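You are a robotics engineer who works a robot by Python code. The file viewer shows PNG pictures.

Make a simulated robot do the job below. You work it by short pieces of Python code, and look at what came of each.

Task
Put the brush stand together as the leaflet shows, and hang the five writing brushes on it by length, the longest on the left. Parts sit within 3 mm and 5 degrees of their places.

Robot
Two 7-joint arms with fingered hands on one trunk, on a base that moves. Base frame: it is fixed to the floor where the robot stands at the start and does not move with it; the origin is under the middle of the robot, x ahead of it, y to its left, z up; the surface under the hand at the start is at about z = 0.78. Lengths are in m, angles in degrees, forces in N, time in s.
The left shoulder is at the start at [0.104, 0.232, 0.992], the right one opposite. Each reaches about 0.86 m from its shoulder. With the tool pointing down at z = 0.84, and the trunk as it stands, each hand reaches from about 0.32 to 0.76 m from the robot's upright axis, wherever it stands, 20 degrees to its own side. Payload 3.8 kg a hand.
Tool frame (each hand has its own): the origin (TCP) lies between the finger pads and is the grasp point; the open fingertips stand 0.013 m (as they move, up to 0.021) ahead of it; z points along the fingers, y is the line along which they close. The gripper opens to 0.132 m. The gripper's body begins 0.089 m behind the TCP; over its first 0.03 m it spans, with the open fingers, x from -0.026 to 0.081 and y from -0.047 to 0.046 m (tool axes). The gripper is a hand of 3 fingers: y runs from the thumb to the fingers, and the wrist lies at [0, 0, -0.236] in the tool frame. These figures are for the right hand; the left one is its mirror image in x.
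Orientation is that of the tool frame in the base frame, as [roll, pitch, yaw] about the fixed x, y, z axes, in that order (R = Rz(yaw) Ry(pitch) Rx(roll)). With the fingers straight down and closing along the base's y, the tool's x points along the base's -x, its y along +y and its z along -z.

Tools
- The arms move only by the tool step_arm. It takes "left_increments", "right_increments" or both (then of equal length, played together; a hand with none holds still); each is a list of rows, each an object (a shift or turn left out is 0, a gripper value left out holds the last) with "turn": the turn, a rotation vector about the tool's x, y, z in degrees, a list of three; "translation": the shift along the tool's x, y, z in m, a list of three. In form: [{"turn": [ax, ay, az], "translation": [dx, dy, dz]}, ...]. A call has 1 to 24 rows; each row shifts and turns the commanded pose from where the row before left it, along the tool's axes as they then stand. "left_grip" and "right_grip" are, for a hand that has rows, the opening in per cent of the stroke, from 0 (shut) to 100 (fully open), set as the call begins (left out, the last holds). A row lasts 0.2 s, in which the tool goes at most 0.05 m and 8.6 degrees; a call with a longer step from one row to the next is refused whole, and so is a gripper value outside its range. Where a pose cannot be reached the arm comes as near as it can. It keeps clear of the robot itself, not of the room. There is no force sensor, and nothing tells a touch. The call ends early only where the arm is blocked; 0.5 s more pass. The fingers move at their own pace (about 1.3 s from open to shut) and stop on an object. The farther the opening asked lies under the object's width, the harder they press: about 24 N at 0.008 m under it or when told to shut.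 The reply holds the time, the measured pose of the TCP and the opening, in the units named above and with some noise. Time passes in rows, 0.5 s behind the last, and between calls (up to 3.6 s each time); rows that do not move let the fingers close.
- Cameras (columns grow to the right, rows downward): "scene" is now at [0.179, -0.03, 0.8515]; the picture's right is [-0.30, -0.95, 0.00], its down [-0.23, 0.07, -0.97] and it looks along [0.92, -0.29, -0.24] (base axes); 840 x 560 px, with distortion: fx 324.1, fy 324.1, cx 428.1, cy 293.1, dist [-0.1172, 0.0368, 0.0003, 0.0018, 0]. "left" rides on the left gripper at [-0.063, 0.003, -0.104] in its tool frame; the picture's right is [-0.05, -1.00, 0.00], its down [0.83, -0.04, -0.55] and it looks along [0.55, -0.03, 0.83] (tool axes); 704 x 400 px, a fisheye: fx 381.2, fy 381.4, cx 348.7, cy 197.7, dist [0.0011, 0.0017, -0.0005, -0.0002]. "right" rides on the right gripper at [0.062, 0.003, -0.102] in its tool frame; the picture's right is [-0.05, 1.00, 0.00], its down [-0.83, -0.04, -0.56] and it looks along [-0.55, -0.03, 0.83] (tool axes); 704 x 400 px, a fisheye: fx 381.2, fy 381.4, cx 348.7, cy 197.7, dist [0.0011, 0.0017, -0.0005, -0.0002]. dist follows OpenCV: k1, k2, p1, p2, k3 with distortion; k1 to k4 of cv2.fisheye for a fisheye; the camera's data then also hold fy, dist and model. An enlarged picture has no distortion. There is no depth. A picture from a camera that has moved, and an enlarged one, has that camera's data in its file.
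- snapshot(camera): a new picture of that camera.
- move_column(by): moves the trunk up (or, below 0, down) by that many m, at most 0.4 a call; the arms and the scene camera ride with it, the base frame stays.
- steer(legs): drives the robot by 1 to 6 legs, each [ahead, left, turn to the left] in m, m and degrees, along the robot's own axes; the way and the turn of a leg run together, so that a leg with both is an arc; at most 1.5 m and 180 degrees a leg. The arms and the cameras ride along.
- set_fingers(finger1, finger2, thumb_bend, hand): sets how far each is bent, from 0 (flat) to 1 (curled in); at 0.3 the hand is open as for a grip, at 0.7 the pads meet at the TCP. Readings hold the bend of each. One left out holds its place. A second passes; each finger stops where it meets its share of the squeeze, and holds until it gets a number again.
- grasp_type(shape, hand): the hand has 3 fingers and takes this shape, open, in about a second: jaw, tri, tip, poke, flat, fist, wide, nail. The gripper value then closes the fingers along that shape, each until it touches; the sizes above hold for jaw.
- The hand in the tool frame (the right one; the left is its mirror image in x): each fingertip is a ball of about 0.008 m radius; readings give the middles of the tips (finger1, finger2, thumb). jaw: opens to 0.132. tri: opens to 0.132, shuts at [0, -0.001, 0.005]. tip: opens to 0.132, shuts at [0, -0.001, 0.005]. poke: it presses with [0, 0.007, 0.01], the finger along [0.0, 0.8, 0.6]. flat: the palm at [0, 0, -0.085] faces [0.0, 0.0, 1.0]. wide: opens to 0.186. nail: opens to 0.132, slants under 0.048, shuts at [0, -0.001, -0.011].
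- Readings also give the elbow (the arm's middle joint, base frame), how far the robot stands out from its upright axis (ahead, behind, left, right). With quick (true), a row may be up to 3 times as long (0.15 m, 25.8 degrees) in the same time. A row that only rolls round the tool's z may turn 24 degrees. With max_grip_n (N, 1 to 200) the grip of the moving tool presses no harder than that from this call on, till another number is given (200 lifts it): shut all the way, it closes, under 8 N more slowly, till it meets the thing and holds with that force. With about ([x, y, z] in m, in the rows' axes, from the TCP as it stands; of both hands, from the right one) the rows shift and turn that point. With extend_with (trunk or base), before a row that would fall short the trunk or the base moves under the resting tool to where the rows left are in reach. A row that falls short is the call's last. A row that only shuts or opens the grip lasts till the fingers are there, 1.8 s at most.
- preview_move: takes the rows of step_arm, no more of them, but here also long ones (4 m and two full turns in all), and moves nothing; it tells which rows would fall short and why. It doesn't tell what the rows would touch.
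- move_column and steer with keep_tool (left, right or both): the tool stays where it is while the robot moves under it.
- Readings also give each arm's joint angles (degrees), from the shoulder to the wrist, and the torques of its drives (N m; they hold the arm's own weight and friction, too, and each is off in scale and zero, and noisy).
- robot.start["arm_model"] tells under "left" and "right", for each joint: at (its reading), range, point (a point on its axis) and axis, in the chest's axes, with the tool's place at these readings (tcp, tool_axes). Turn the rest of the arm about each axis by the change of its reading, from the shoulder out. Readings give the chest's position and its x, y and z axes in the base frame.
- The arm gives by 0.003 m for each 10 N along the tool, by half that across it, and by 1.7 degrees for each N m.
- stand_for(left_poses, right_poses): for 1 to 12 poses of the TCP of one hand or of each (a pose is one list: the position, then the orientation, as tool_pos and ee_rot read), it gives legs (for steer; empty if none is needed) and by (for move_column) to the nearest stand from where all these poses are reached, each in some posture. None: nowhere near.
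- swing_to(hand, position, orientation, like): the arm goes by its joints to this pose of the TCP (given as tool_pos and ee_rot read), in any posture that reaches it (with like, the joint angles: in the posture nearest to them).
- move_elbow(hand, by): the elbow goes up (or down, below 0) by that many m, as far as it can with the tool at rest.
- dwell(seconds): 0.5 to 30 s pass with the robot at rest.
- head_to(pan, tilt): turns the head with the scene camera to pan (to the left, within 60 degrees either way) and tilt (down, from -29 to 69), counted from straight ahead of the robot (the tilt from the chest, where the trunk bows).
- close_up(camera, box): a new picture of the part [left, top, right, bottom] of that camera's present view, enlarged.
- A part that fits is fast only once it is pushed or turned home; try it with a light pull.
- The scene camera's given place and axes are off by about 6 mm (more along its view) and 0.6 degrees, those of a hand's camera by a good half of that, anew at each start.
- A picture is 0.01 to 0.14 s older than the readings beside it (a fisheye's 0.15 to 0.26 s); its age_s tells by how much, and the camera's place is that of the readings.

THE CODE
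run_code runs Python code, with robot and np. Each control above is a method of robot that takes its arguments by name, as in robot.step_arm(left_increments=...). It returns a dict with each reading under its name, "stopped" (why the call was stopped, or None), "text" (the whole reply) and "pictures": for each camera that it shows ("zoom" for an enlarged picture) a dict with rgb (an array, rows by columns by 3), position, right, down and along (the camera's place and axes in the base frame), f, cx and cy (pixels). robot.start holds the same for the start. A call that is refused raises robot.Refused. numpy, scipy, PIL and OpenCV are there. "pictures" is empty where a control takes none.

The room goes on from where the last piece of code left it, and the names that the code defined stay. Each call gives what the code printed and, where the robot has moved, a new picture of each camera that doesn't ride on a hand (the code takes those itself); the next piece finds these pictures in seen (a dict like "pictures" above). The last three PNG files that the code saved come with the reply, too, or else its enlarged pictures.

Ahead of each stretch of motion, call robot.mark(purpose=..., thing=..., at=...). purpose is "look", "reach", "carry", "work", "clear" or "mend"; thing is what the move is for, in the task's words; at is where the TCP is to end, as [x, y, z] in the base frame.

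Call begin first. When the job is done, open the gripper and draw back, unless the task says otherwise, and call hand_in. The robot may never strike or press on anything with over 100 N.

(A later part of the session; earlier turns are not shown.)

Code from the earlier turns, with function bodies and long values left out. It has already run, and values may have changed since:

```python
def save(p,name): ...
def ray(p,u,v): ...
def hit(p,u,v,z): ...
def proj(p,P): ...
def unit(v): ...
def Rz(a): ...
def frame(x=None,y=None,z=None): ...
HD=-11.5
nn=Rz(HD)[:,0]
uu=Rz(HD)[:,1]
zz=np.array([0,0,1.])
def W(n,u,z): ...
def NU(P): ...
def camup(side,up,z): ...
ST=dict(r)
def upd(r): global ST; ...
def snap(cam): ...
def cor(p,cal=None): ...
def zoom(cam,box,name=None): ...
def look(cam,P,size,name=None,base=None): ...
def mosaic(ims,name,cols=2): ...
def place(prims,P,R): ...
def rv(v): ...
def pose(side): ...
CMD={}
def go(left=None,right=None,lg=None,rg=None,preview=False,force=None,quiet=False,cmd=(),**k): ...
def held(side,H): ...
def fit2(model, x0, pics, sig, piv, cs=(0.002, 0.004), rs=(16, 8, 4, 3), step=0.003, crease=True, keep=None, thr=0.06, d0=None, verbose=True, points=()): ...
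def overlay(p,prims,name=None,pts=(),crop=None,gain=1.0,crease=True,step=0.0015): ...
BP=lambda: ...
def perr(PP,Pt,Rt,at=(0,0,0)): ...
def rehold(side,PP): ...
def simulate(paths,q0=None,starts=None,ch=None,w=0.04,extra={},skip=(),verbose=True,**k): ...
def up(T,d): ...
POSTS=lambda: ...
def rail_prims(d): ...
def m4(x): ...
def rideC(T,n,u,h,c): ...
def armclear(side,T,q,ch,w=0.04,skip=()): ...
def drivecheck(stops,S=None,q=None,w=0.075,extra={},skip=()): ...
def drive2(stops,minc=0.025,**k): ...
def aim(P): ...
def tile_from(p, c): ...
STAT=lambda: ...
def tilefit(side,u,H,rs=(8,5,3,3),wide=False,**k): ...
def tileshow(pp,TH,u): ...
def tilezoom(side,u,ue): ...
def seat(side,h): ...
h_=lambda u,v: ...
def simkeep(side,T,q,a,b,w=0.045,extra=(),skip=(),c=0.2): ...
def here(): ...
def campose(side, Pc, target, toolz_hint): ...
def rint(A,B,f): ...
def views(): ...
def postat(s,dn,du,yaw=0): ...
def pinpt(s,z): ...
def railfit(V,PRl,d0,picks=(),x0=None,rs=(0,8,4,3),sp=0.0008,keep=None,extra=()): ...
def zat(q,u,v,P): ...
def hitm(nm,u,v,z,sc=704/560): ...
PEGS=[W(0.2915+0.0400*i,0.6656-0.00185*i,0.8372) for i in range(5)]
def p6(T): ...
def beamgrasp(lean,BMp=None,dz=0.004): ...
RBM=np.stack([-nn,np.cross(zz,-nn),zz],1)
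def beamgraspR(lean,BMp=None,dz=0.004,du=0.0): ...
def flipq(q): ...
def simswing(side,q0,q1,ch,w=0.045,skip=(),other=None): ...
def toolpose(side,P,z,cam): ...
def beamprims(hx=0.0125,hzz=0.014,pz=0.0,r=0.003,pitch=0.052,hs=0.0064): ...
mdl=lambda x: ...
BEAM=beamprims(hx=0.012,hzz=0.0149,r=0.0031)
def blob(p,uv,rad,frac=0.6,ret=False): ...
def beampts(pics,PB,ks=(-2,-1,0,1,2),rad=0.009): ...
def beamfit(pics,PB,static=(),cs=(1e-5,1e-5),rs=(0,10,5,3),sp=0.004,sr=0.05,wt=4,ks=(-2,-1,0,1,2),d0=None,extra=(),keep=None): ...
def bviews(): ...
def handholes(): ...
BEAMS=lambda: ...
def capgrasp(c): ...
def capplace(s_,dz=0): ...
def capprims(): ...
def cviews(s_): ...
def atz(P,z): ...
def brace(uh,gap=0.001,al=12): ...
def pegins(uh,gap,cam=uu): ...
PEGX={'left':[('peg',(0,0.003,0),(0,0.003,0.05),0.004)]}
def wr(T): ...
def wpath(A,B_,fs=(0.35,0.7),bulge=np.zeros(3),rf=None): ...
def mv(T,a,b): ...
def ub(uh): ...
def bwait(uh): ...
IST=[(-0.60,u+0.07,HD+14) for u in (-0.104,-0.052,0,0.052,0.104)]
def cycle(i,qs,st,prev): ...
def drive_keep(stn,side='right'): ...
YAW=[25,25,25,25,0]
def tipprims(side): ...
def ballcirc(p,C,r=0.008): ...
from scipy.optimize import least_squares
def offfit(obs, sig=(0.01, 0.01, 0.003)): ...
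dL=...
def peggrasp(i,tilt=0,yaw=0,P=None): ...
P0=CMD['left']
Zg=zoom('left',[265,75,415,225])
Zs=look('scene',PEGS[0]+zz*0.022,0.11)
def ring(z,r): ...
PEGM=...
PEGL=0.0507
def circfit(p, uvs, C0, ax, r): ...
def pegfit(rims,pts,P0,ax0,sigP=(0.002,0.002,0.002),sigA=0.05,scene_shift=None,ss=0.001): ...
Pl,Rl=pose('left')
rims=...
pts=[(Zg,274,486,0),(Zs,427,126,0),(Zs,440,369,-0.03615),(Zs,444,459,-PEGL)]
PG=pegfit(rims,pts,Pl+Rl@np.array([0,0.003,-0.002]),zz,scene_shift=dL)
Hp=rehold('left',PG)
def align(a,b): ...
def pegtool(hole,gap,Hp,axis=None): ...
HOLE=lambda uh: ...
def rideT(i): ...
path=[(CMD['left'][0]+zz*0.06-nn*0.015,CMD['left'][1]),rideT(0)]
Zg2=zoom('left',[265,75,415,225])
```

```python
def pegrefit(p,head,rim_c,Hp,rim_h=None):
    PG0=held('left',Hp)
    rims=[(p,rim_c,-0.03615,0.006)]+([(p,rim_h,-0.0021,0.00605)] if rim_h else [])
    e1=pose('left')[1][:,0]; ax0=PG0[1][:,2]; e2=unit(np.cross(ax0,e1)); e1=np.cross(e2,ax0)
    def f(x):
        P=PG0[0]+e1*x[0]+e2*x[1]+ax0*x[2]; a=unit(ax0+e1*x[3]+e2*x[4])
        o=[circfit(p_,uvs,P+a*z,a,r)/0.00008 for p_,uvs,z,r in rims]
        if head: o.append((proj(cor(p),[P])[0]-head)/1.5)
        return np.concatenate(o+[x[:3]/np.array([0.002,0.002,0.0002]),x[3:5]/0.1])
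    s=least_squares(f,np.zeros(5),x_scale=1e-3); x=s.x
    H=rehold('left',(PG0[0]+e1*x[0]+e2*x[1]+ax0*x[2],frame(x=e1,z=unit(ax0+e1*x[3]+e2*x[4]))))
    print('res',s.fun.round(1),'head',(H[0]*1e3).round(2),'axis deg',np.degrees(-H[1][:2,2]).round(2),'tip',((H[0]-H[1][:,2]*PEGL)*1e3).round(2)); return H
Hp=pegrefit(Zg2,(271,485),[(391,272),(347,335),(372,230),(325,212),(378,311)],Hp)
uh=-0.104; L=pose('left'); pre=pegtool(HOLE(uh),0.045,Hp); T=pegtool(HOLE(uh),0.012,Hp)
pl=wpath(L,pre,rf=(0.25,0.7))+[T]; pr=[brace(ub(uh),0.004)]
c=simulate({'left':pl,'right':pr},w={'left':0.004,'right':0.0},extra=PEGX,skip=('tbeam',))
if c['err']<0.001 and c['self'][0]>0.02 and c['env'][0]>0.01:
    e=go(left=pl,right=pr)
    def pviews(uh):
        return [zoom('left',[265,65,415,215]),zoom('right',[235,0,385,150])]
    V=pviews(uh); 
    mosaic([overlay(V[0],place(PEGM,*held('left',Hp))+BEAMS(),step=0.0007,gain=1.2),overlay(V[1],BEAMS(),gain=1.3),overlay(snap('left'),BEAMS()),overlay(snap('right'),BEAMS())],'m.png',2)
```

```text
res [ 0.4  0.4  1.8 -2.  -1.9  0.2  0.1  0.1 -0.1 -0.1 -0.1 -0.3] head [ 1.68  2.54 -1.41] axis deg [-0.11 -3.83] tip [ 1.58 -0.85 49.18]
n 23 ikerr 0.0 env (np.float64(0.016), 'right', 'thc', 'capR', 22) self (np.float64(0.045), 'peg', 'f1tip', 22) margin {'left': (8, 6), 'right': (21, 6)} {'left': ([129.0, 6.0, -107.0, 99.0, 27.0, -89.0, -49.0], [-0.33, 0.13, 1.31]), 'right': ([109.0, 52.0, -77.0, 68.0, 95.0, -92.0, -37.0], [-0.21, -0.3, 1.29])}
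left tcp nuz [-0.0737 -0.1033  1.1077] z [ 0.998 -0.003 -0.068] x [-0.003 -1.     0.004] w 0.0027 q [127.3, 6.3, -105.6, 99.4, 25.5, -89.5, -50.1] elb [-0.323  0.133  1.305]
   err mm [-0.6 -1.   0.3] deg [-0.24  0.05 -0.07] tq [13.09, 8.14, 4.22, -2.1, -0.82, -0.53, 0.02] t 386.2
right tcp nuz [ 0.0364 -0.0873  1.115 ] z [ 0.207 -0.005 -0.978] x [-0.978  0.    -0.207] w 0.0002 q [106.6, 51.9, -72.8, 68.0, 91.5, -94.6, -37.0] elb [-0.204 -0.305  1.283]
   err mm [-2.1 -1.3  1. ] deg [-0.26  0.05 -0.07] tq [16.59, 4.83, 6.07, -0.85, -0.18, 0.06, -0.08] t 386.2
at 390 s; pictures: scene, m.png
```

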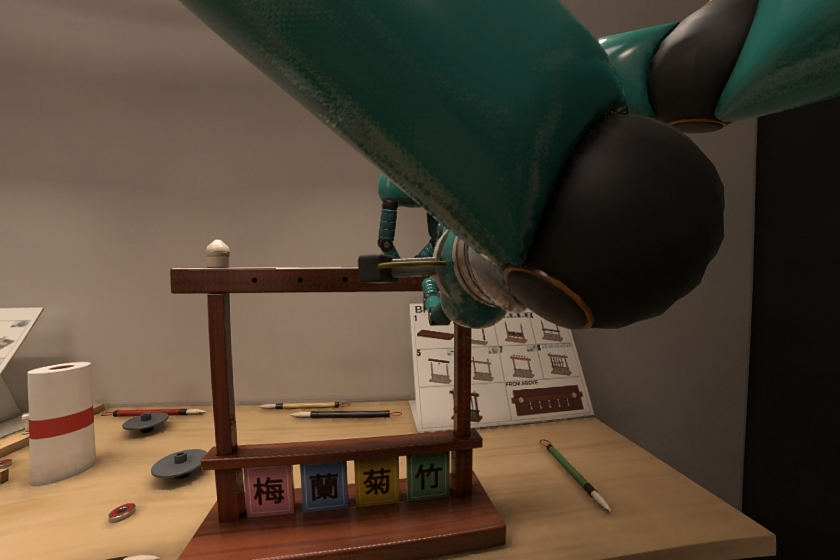

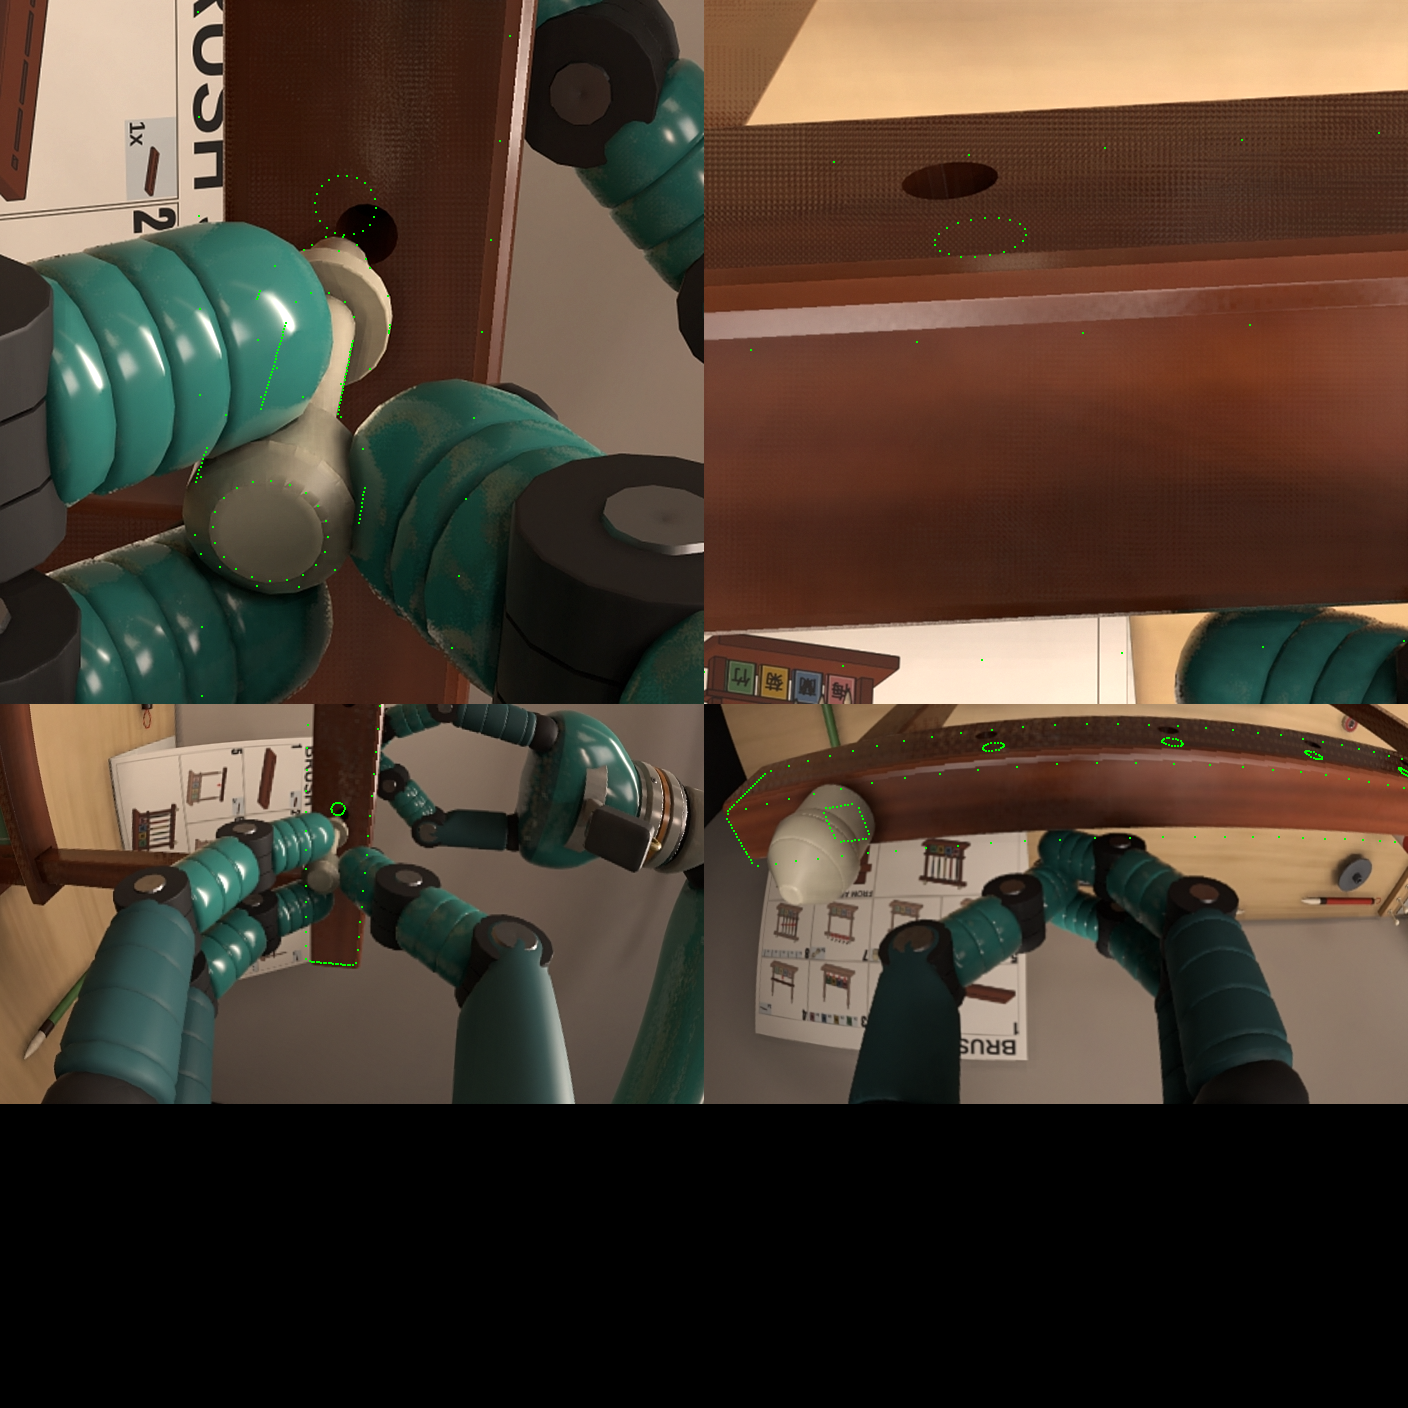

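```python
Va=zoom('left',[295,0,405,110]); Vb=zoom('left',[285,190,395,300])
PBl=(W(0,-0.003,1.1072),RBM)
bp=beampts([V[0],Va],PBl,rad=0.006); print([(round(u),round(v),l[1]) for _,u,v,l in bp])
pts=[]
for p,u,v,loc in [(V[0],367,234,np.array([0.012,0.104,0]))]: pts+=[(p,u,v,(lambda x,loc=loc: PBl[0]+x[:3]+rv(x[3:6])@PBl[1]@loc))]*6
print(RBM[:,1]@uu)
x=fit2(lambda x: place(BEAM,PBl[0]+x[:3],rv(x[3:6])@PBl[1]),np.zeros(6),[V[0],Va,Vb],[0.004]*3+[0.004]*3,PBl[0],cs=(1e-5,1e-5),rs=(16,8,4,3),crease=False,points=pts,step=0.001)
PBf=(PBl[0]+x[:3],rv(x[3:6])@PBl[1]); print(NU(PBf[0]+PBf[1]@np.array([0.012,0.104,0]))); perr(PBf,W(0,0,1.105),RBM)
mosaic([overlay(z,place(BEAM,*PBf),step=0.001,gain=1.3) for z in (Va,Vb)],'m.png',2)
```

```text
[(369, 231, np.float64(0.104))]
-1.0000000000000002
fit n [23, 20, 33] rms 0.46 {'left0': [0.0, -0.0, 0.0]}
[-0.0136 -0.1062  1.1073]
part off (n,u,z) mm [-2.43 -2.09  1.96] deg [-0.21  0.02  0.44]
at 392 s; pictures: m.png
```

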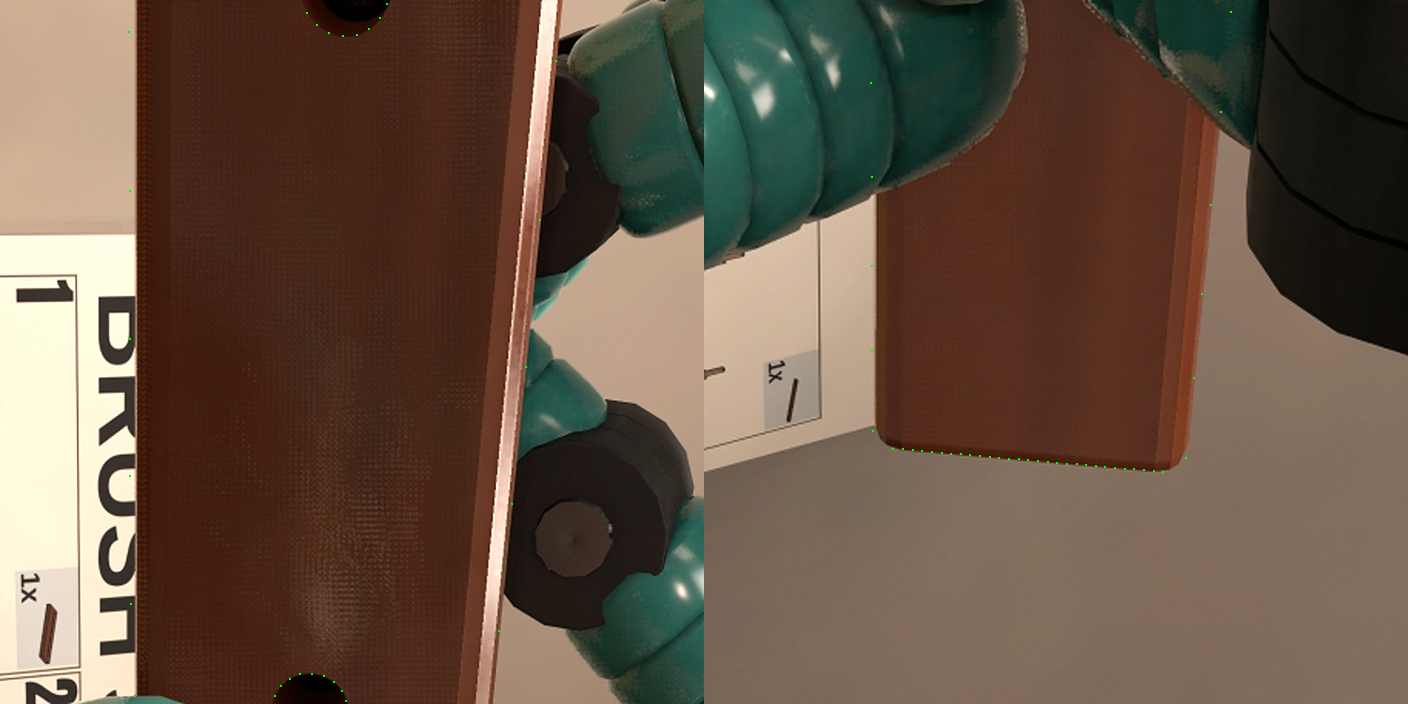

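```python
hole=PBf[0]+PBf[1]@np.array([0.012,0.104,0])
Hp=pegrefit(V[0],(268,534),[(392,321),(349,381),(372,277),(326,259),(380,357)],Hp)
T=pegtool(hole,0.003,Hp); Rr=pose('right')
e=go(left=[pegtool(hole,0.006,Hp),T],right=[(Rr[0]-nn*0.003,Rr[1])],v=0.005)
def pviews(): return [zoom('left',[290,80,390,180]),zoom('right',[235,0,345,110])]
V=pviews()
mosaic([overlay(V[0],place(PEGM,*held('left',Hp))+place(BEAM,*PBf),step=0.0007,gain=1.2),overlay(V[1],[],gain=1.3)],'m.png',2)
```

```text
res [ 0.4  0.3  1.3 -1.5 -1.5  0.1  0.1  0.1 -0.1 -0.1  0.1 -0.1] head [ 1.89  2.7  -1.38] axis deg [-0.73 -4.41] tip [ 1.25 -1.21 49.17]
left tcp nuz [-0.0645 -0.1032  1.1099] z [ 0.997 -0.013 -0.076] x [-0.014 -1.    -0.007] w 0.0027 q [127.3, 6.8, -105.7, 98.2, 25.5, -87.3, -51.3] elb [-0.324  0.137  1.307]
   err mm [ 1.2  1.1 -0. ] deg [ 0.44 -0.08 -0.05] tq [12.87, 7.43, 4.48, -2.55, -0.76, -0.56, -0.03] t 395.0
right tcp nuz [ 0.0356 -0.0871  1.1148] z [ 0.207 -0.005 -0.978] x [-0.978  0.001 -0.207] w 0.0002 q [106.5, 52.3, -72.7, 69.0, 91.6, -94.7, -36.3] elb [-0.203 -0.308  1.279]
   err mm [ 2.2  0.2 -0.2] deg [ 0.01  0.02 -0.07] tq [16.53, 4.14, 6.07, -0.75, -0.2, 0.05, -0.08] t 395.0
at 397 s; pictures: scene, m.png
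```

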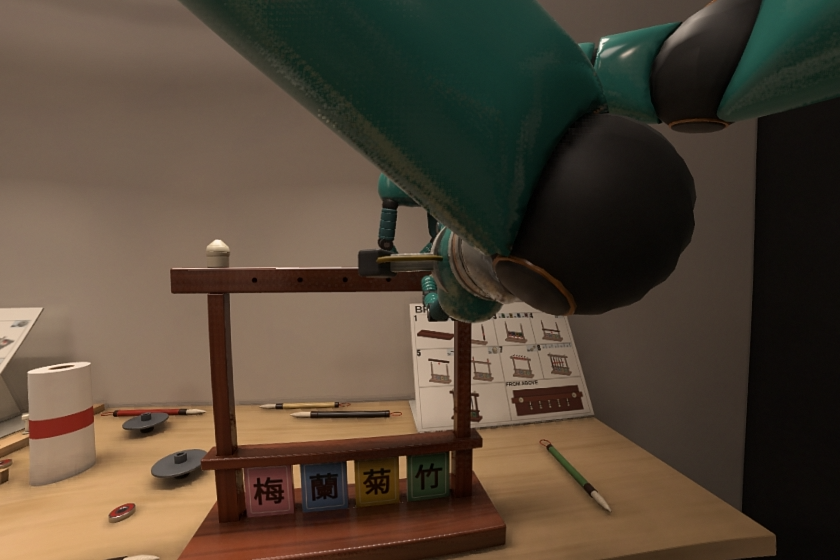

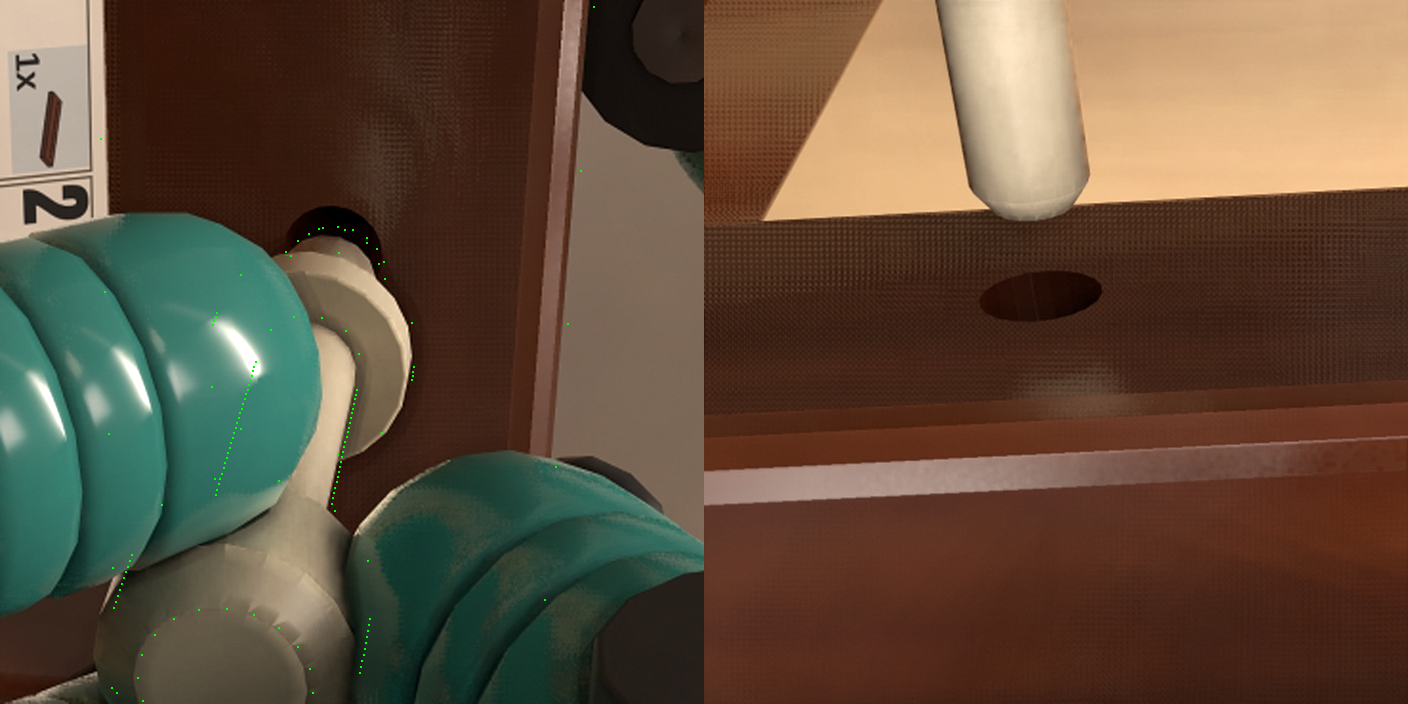

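```python
def onplane(p,u,v,P,nrm):
    q=cor(p); d=ray(q,u,v); return q['position']+d*((P-q['position'])@nrm)/(d@nrm)
Hp=pegrefit(V[0],(221,680),[(409,370),(391,430),(340,457),(396,322),(350,283),(300,271)],Hp)
PG=held('left',Hp); tip=PG[0]-PG[1][:,2]*PEGL
print('axis',np.degrees(Rz(-HD)@-PG[1][:,2]).round(2))
for gap in (0.004,0.0046):
    h=onplane(V[0],334,250,tip+nn*gap,nn); print(gap,'tip - hole',((NU(tip)-NU(h))*1e3).round(2))
# right camera: hole on the beam's face, tip at the hole's height
hr=hit(cor(V[1]),337,296,1.105); tr=hit(cor(V[1]),327,209,1.105); ar=hit(cor(V[1]),297,0,1.105)
print('right cam tip - hole',((NU(tr)-NU(hr))*1e3).round(2),'axis',(NU(tr)-NU(ar))*1e3,NU(hr))
save(V[1],'x.png')
```

```text
res [-0.6  1.6 -2.   0.4 -1.  -0.4 -0.   0.2 -0.1 -0.1 -0.3 -0.2 -0. ] head [ 1.67  2.92 -1.31] axis deg [ 0.19 -4.54] tip [ 1.84 -1.09 49.23]
axis [57.29 -0.97  0.2 ]
0.004 tip - hole [-4.   -0.13  0.31]
0.0046 tip - hole [-4.6   0.11  0.37]
right cam tip - hole [-4.28  0.27  0.  ] axis [ 9.3103 -0.3061  0.    ] [-0.0137 -0.1052  1.105 ]
at 397 s; pictures: x.png
```

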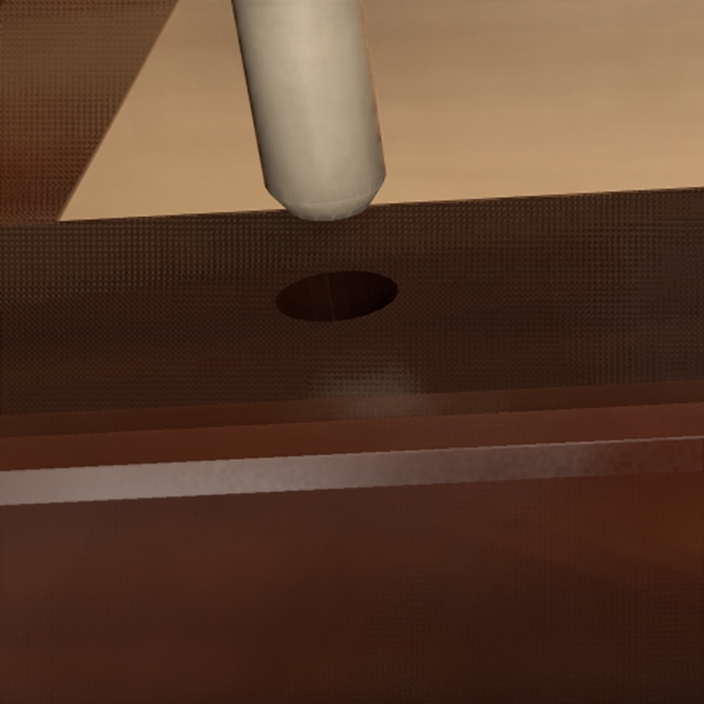

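```python
def about(T,C,D,shift=0): return (C+D@(T[0]-C)+shift,D@T[1])
L=pose('left'); dcor=-uu*0.0002-zz*0.00035
T1=about(L,tip,Rz(1.2),dcor+nn*0.003); T2_=(T1[0]+nn*0.005,T1[1])
Rc=CMD['right']
e=go(left=[T1,T2_],right=[(Rc[0]-nn*0.0015,Rc[1])],v=0.003,cmd=('right',))
V=pviews()
mosaic([overlay(V[0],[],gain=1.2),overlay(V[1],[],gain=1.3)],'m.png',2)
```

```text
left tcp nuz [-0.0573 -0.1041  1.11  ] z [ 0.997  0.009 -0.076] x [ 0.008 -1.    -0.007] w 0.0015 q [126.9, 5.9, -105.6, 95.8, 26.2, -87.0, -52.1] elb [-0.322  0.132  1.302]
   err mm [-0.8  0.3  0.4] deg [-0.03  0.03  0.05] tq [12.85, 8.78, 3.85, -3.46, -0.73, -0.65, -0.02] t 400.7
right tcp nuz [ 0.0331 -0.0868  1.1148] z [ 0.207 -0.005 -0.978] x [-0.978  0.005 -0.207] w 0.0002 q [106.5, 52.4, -72.6, 69.4, 91.6, -94.7, -35.9] elb [-0.203 -0.306  1.282]
   err mm [ 1.2  0.5 -0.2] deg [ 0.04  0.02 -0.28] tq [15.93, 3.72, 5.92, -0.22, 0.36, -0.44, -0.15] t 400.7
at 403 s; pictures: scene, m.png
```

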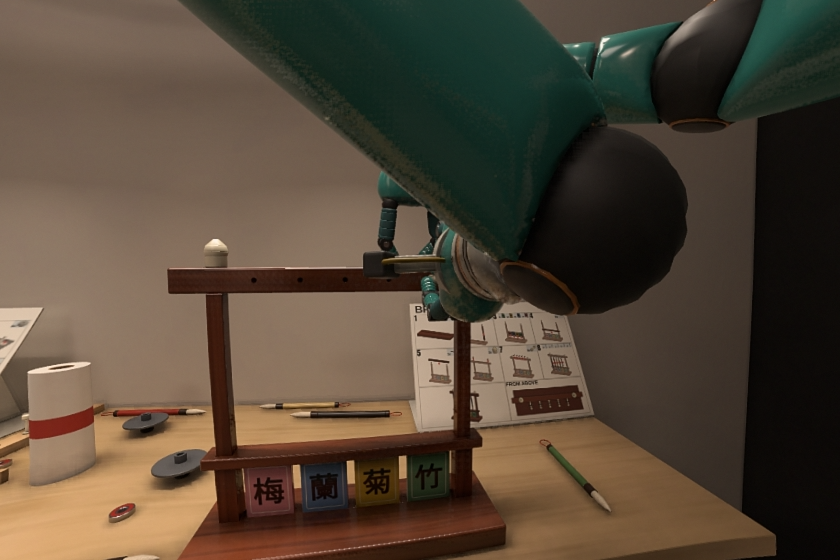

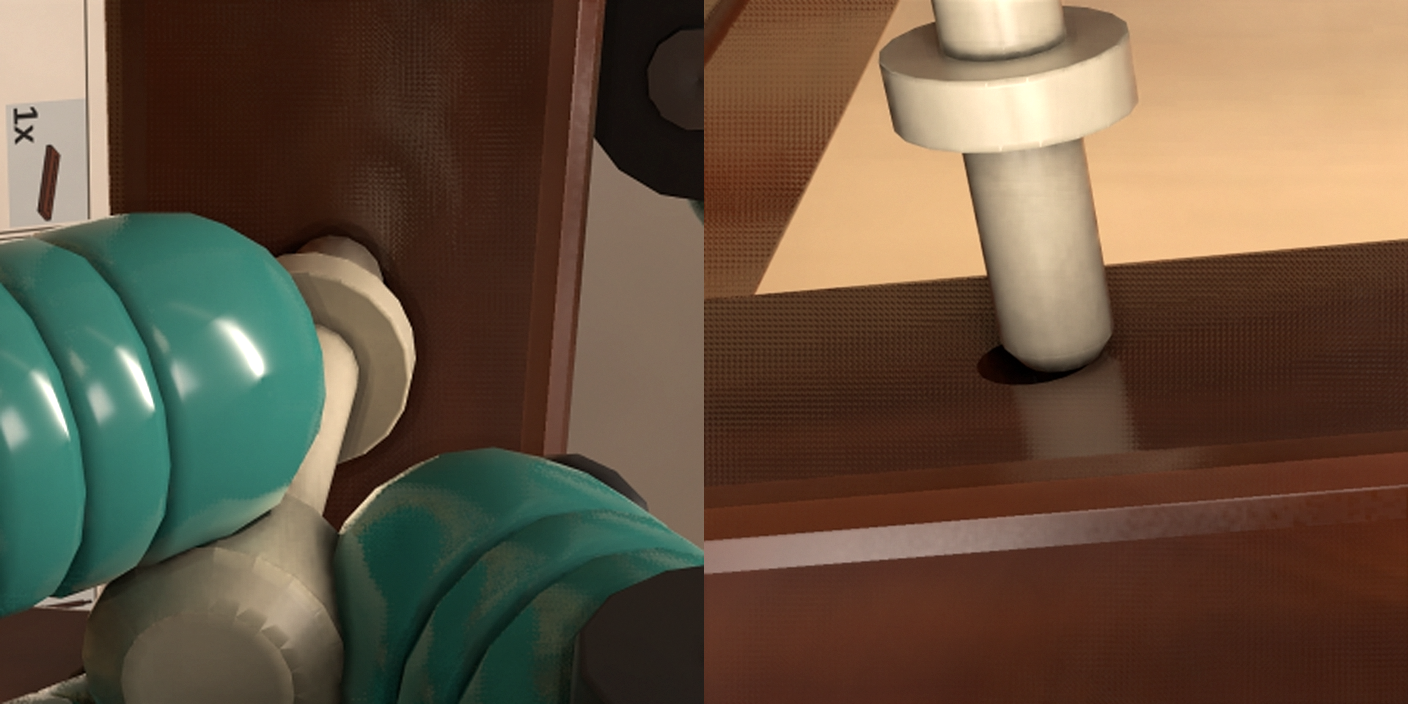

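```python
robot.mark(purpose='mend',thing='peg',at=(CMD['left'][0]+nn*0.009).tolist())
Lc=CMD['left']
e=go(left=[(Lc[0]-nn*0.0045-uu*0.0004,Lc[1]),(Lc[0]-nn*0.0038-uu*0.001-zz*0.0003,Lc[1])],v=0.003,cmd=True,rad=0.05)
V=pviews()
mosaic([overlay(V[0],[],gain=1.2),overlay(V[1],[],gain=1.3)],'m.png',2)
```

```text
left tcp nuz [-0.0601 -0.1045  1.1092] z [ 0.997  0.01  -0.077] x [ 0.01  -1.    -0.004] w 0.0008 q [127.0, 5.8, -105.5, 96.1, 26.3, -87.5, -52.0] elb [-0.323  0.134  1.302]
   err mm [ 0.3  0.9 -0. ] deg [-0.18  0.08  0.14] tq [12.96, 7.69, 4.42, -2.88, -0.76, -0.57, -0.03] t 404.4
at 406 s; pictures: scene, m.png
```

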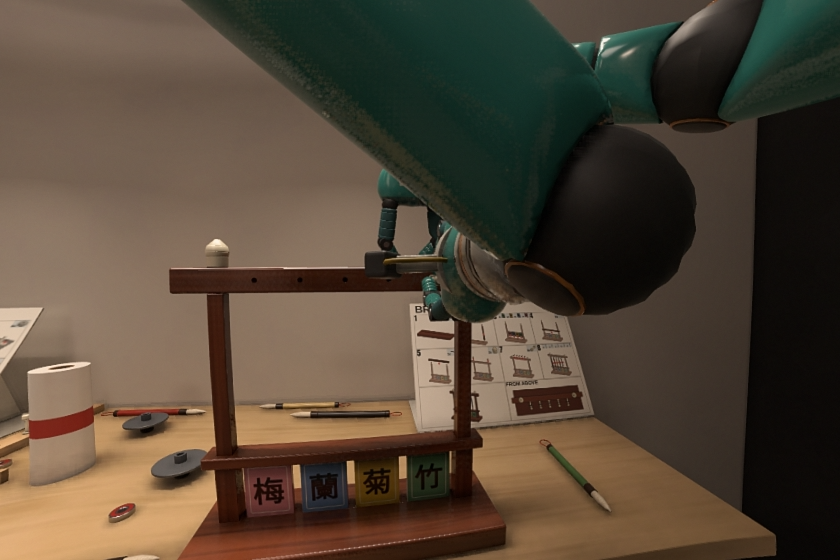

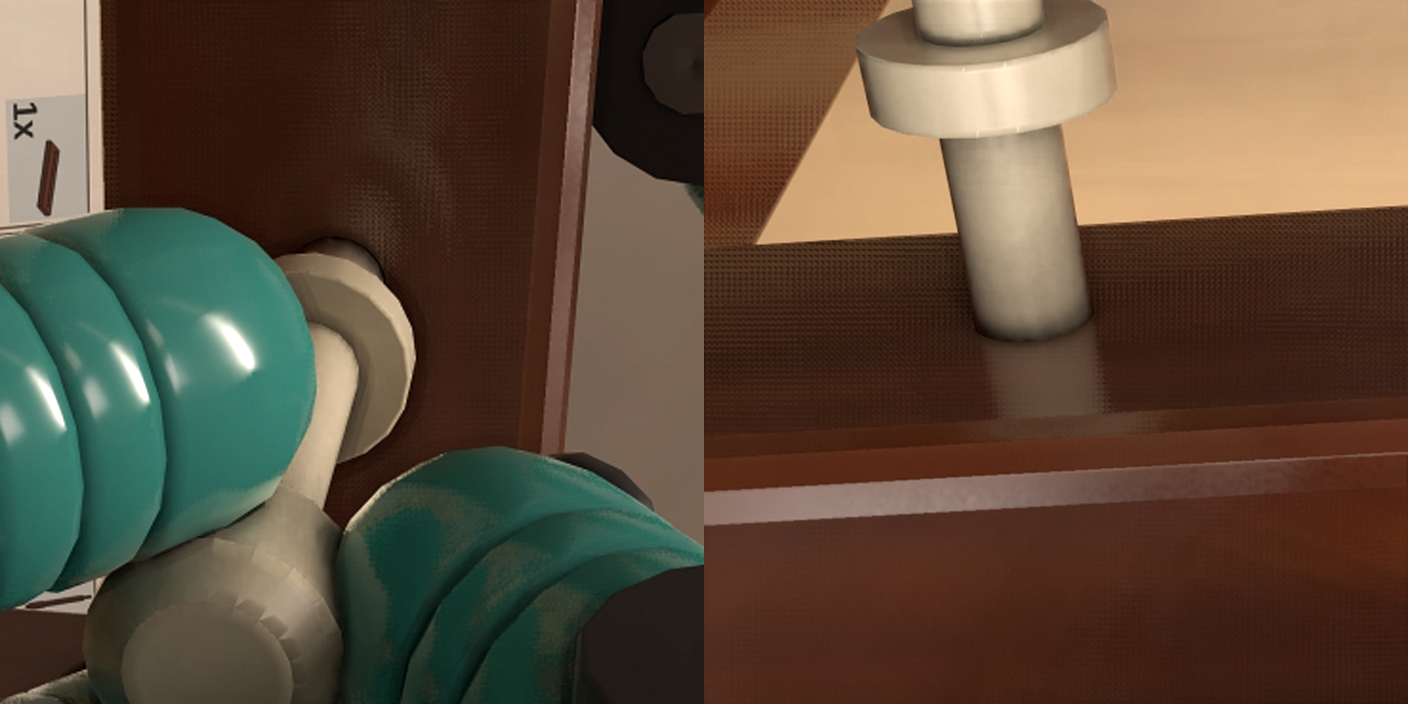

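```python
robot.mark(purpose='carry',thing='peg',at=(CMD['left'][0]+nn*0.012).tolist())
def exposed(p,vc,vh,uc,uh_):
    return (NU(hit(cor(p),uh_,vh,1.105))-NU(hit(cor(p),uc,vc,1.111)))*1e3
print('exposed',exposed(V[1],137,316,289,329))
Lc=CMD['left']
e=go(left=[(Lc[0]+nn*0.006+zz*0.0003,Lc[1])],v=0.003,cmd=True)
V=pviews(); print(ST['left_fingertips'],ST['right_joint torques'])
mosaic([overlay(V[0],[],gain=1.2),overlay(V[1],[],gain=1.3)],'m.png',2)
```

```text
exposed [10.7624 -0.8015 -6.    ]
left tcp nuz [-0.0558 -0.1045  1.1096] z [ 0.997  0.01  -0.076] x [ 0.01  -1.    -0.008] w 0.0004 q [126.8, 5.7, -105.6, 95.1, 26.2, -86.7, -52.4] elb [-0.322  0.133  1.302]
   err mm [-1.4  0.9  0.1] deg [0.02 0.03 0.14] tq [13.18, 8.45, 4.07, -3.35, -0.82, -0.61, -0.03] t 407.9
[[-0.0119, 0.0077, 0.0063], [0.0124, 0.0084, 0.005], [0.0001, -0.0082, 0.0047]] [16.19, 3.72, 6.01, -0.33, 0.28, -0.33, -0.13]
at 410 s; pictures: scene, m.png
```

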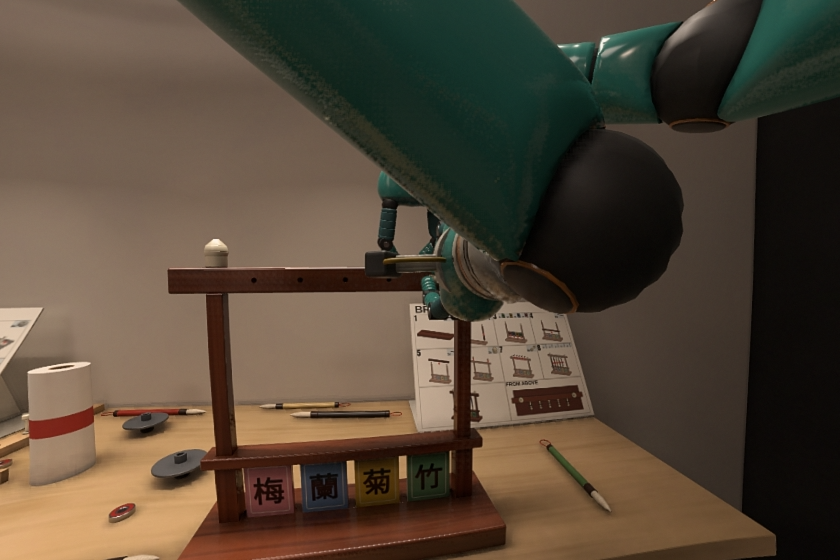

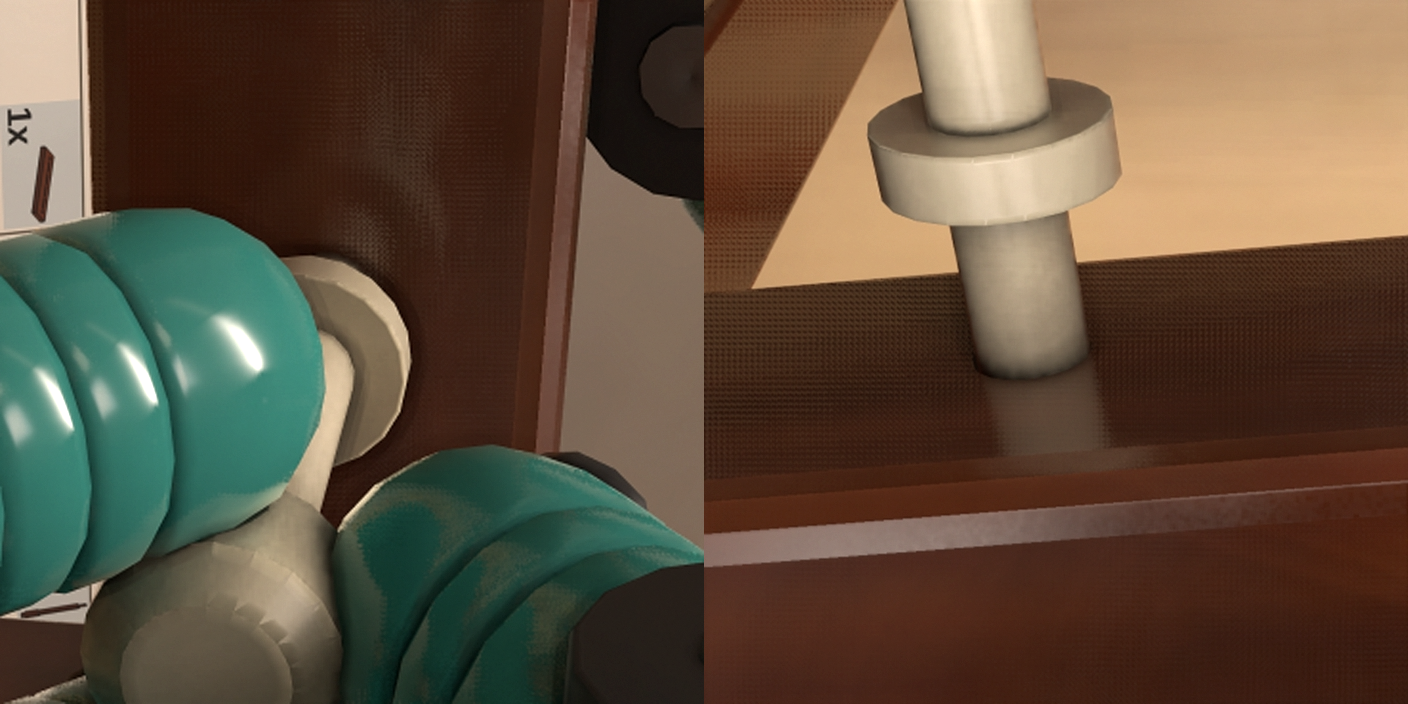

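```python
print('exposed',exposed(V[1],223,352,298,328))
Lc=CMD['left']
e=go(left=[(Lc[0]+nn*0.006,Lc[1])],v=0.003,cmd=True)
V=pviews(); print(ST['left_fingertips'],ST['right_joint torques'])
mosaic([overlay(V[0],[],gain=1.2),overlay(V[1],[],gain=1.3)],'m.png',2)
```

```text
exposed [ 8.82   -0.8894 -6.    ]
left tcp nuz [-0.0509 -0.1056  1.1103] z [ 0.997  0.01  -0.078] x [ 0.01  -1.    -0.008] w 0.0003 q [126.6, 5.7, -105.6, 94.1, 26.0, -85.8, -52.8] elb [-0.324  0.131  1.3  ]
   err mm [-2.6 -0.2  0.7] deg [0.05 0.14 0.12] tq [12.87, 8.76, 3.89, -4.26, -0.81, -0.48, -0.07] t 412.5
[[-0.0119, 0.0077, 0.0063], [0.0124, 0.0084, 0.005], [0.0001, -0.0082, 0.0047]] [16.1, 3.24, 6.05, 0.04, 0.62, -0.57, -0.17]
at 414 s; pictures: scene, m.png
```

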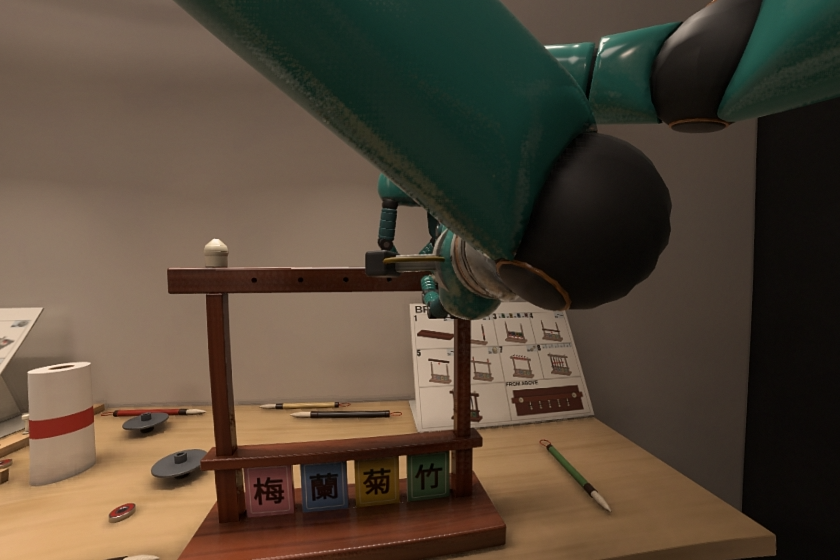

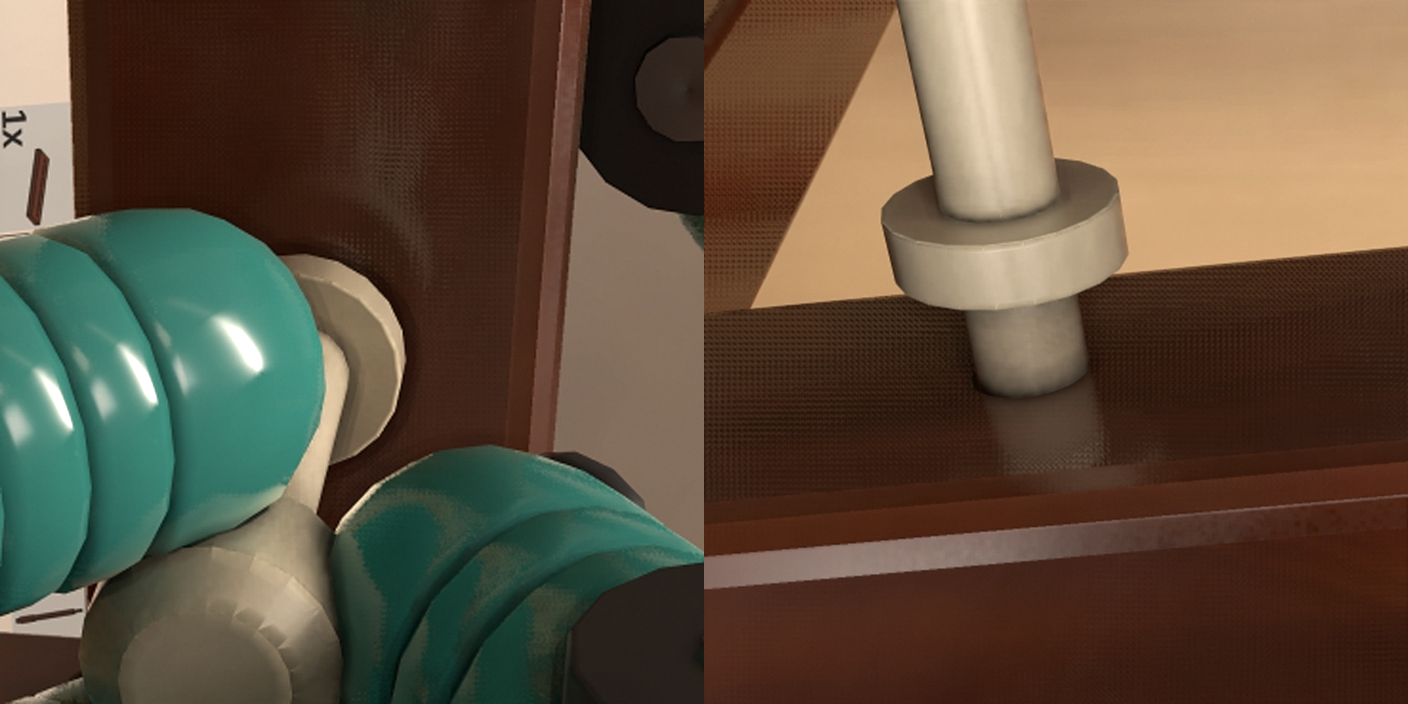

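```python
print('exposed',exposed(V[1],307,371,305,328))
Lc=CMD['left']
e=go(left=[(Lc[0]+nn*0.008,Lc[1])],v=0.003,cmd=True)
V=pviews(); print(ST['left_fingertips'],ST['right_joint torques'])
mosaic([overlay(V[0],[],gain=1.2),overlay(V[1],[],gain=1.3)],'m.png',2)
```

```text
exposed [ 5.847  -0.6712 -6.    ]
left tcp nuz [-0.044  -0.1062  1.1101] z [ 0.997  0.006 -0.077] x [ 0.005 -1.    -0.006] w 0.0006 q [126.2, 5.5, -105.8, 92.6, 25.7, -84.5, -53.2] elb [-0.324  0.137  1.302]
   err mm [-3.7 -0.8  0.5] deg [-0.04  0.1  -0.12] tq [12.85, 11.49, 2.72, -5.45, -0.69, -0.73, -0.02] t 417.7
[[-0.0119, 0.0077, 0.0063], [0.0118, 0.0073, 0.0029], [0.0001, -0.0082, 0.0047]] [15.77, 2.79, 5.88, 1.24, 1.41, -1.43, -0.24]
at 419 s; pictures: scene, m.png
```

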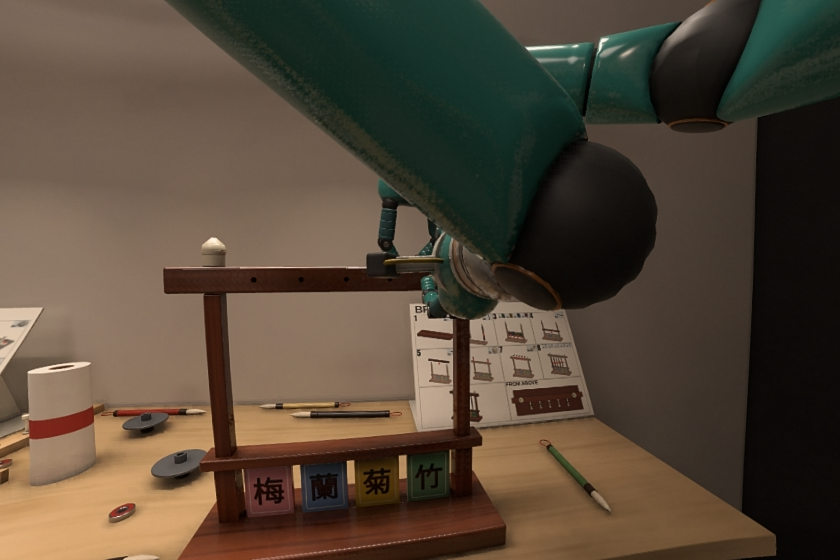

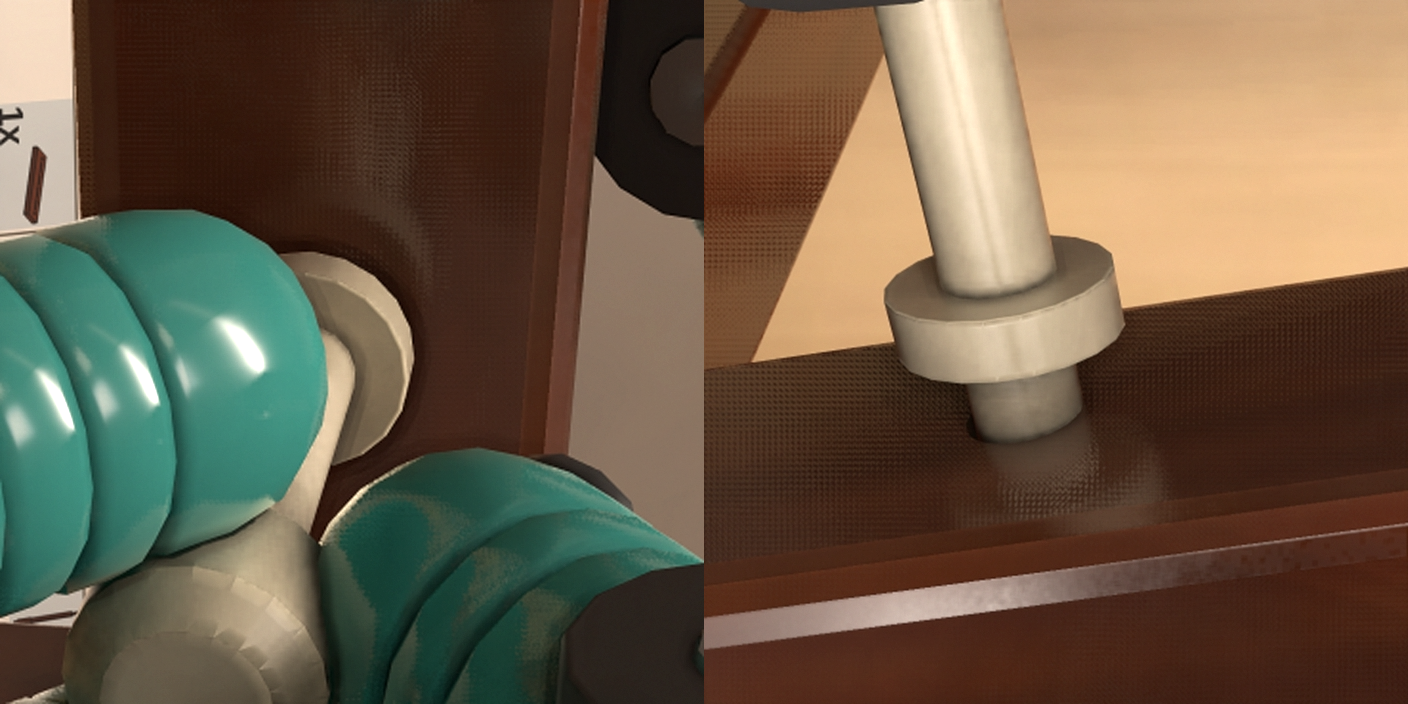

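```python
print('exposed',exposed(V[1],378,417,305,323))
Lc=CMD['left']
robot.mark(purpose='mend',thing='peg',at=(Lc[0]-nn*0.0105).tolist())
e=go(left=[(Lc[0]-nn*0.0105,Lc[1])],v=0.003,cmd=True)
V=pviews(); print(ST['left_fingertips'],ST['right_joint torques'])
bs=snap('scene'); zb=look('scene',W(-0.02,0.1,0.84),0.3,base=bs)
mosaic([overlay(V[0],[],gain=1.2),overlay(V[1],[],gain=1.3),overlay(zb,BP()+POSTS()),overlay(look('scene',W(0,0.13,1.11),0.16,base=bs),BEAMS()+POSTS())],'m.png',2)
```

```text
exposed [ 4.8424 -0.7485 -6.    ]
left tcp nuz [-0.0496 -0.1051  1.1104] z [ 0.997  0.011 -0.076] x [ 0.011 -1.    -0.007] w 0.0001 q [126.5, 5.7, -105.6, 94.2, 25.9, -86.0, -52.8] elb [-0.325  0.131  1.3  ]
   err mm [1.2 0.3 0.8] deg [0.02 0.01 0.18] tq [13.79, 8.63, 4.46, -2.78, -0.71, -0.65, -0.01] t 421.2
[[-0.0115, 0.009, 0.0069], [0.012, 0.008, 0.005], [0.0001, -0.0082, 0.0047]] [15.61, 5.03, 6.08, -0.22, -0.05, -0.08, -0.13]
at 425 s; pictures: scene, m.png
```

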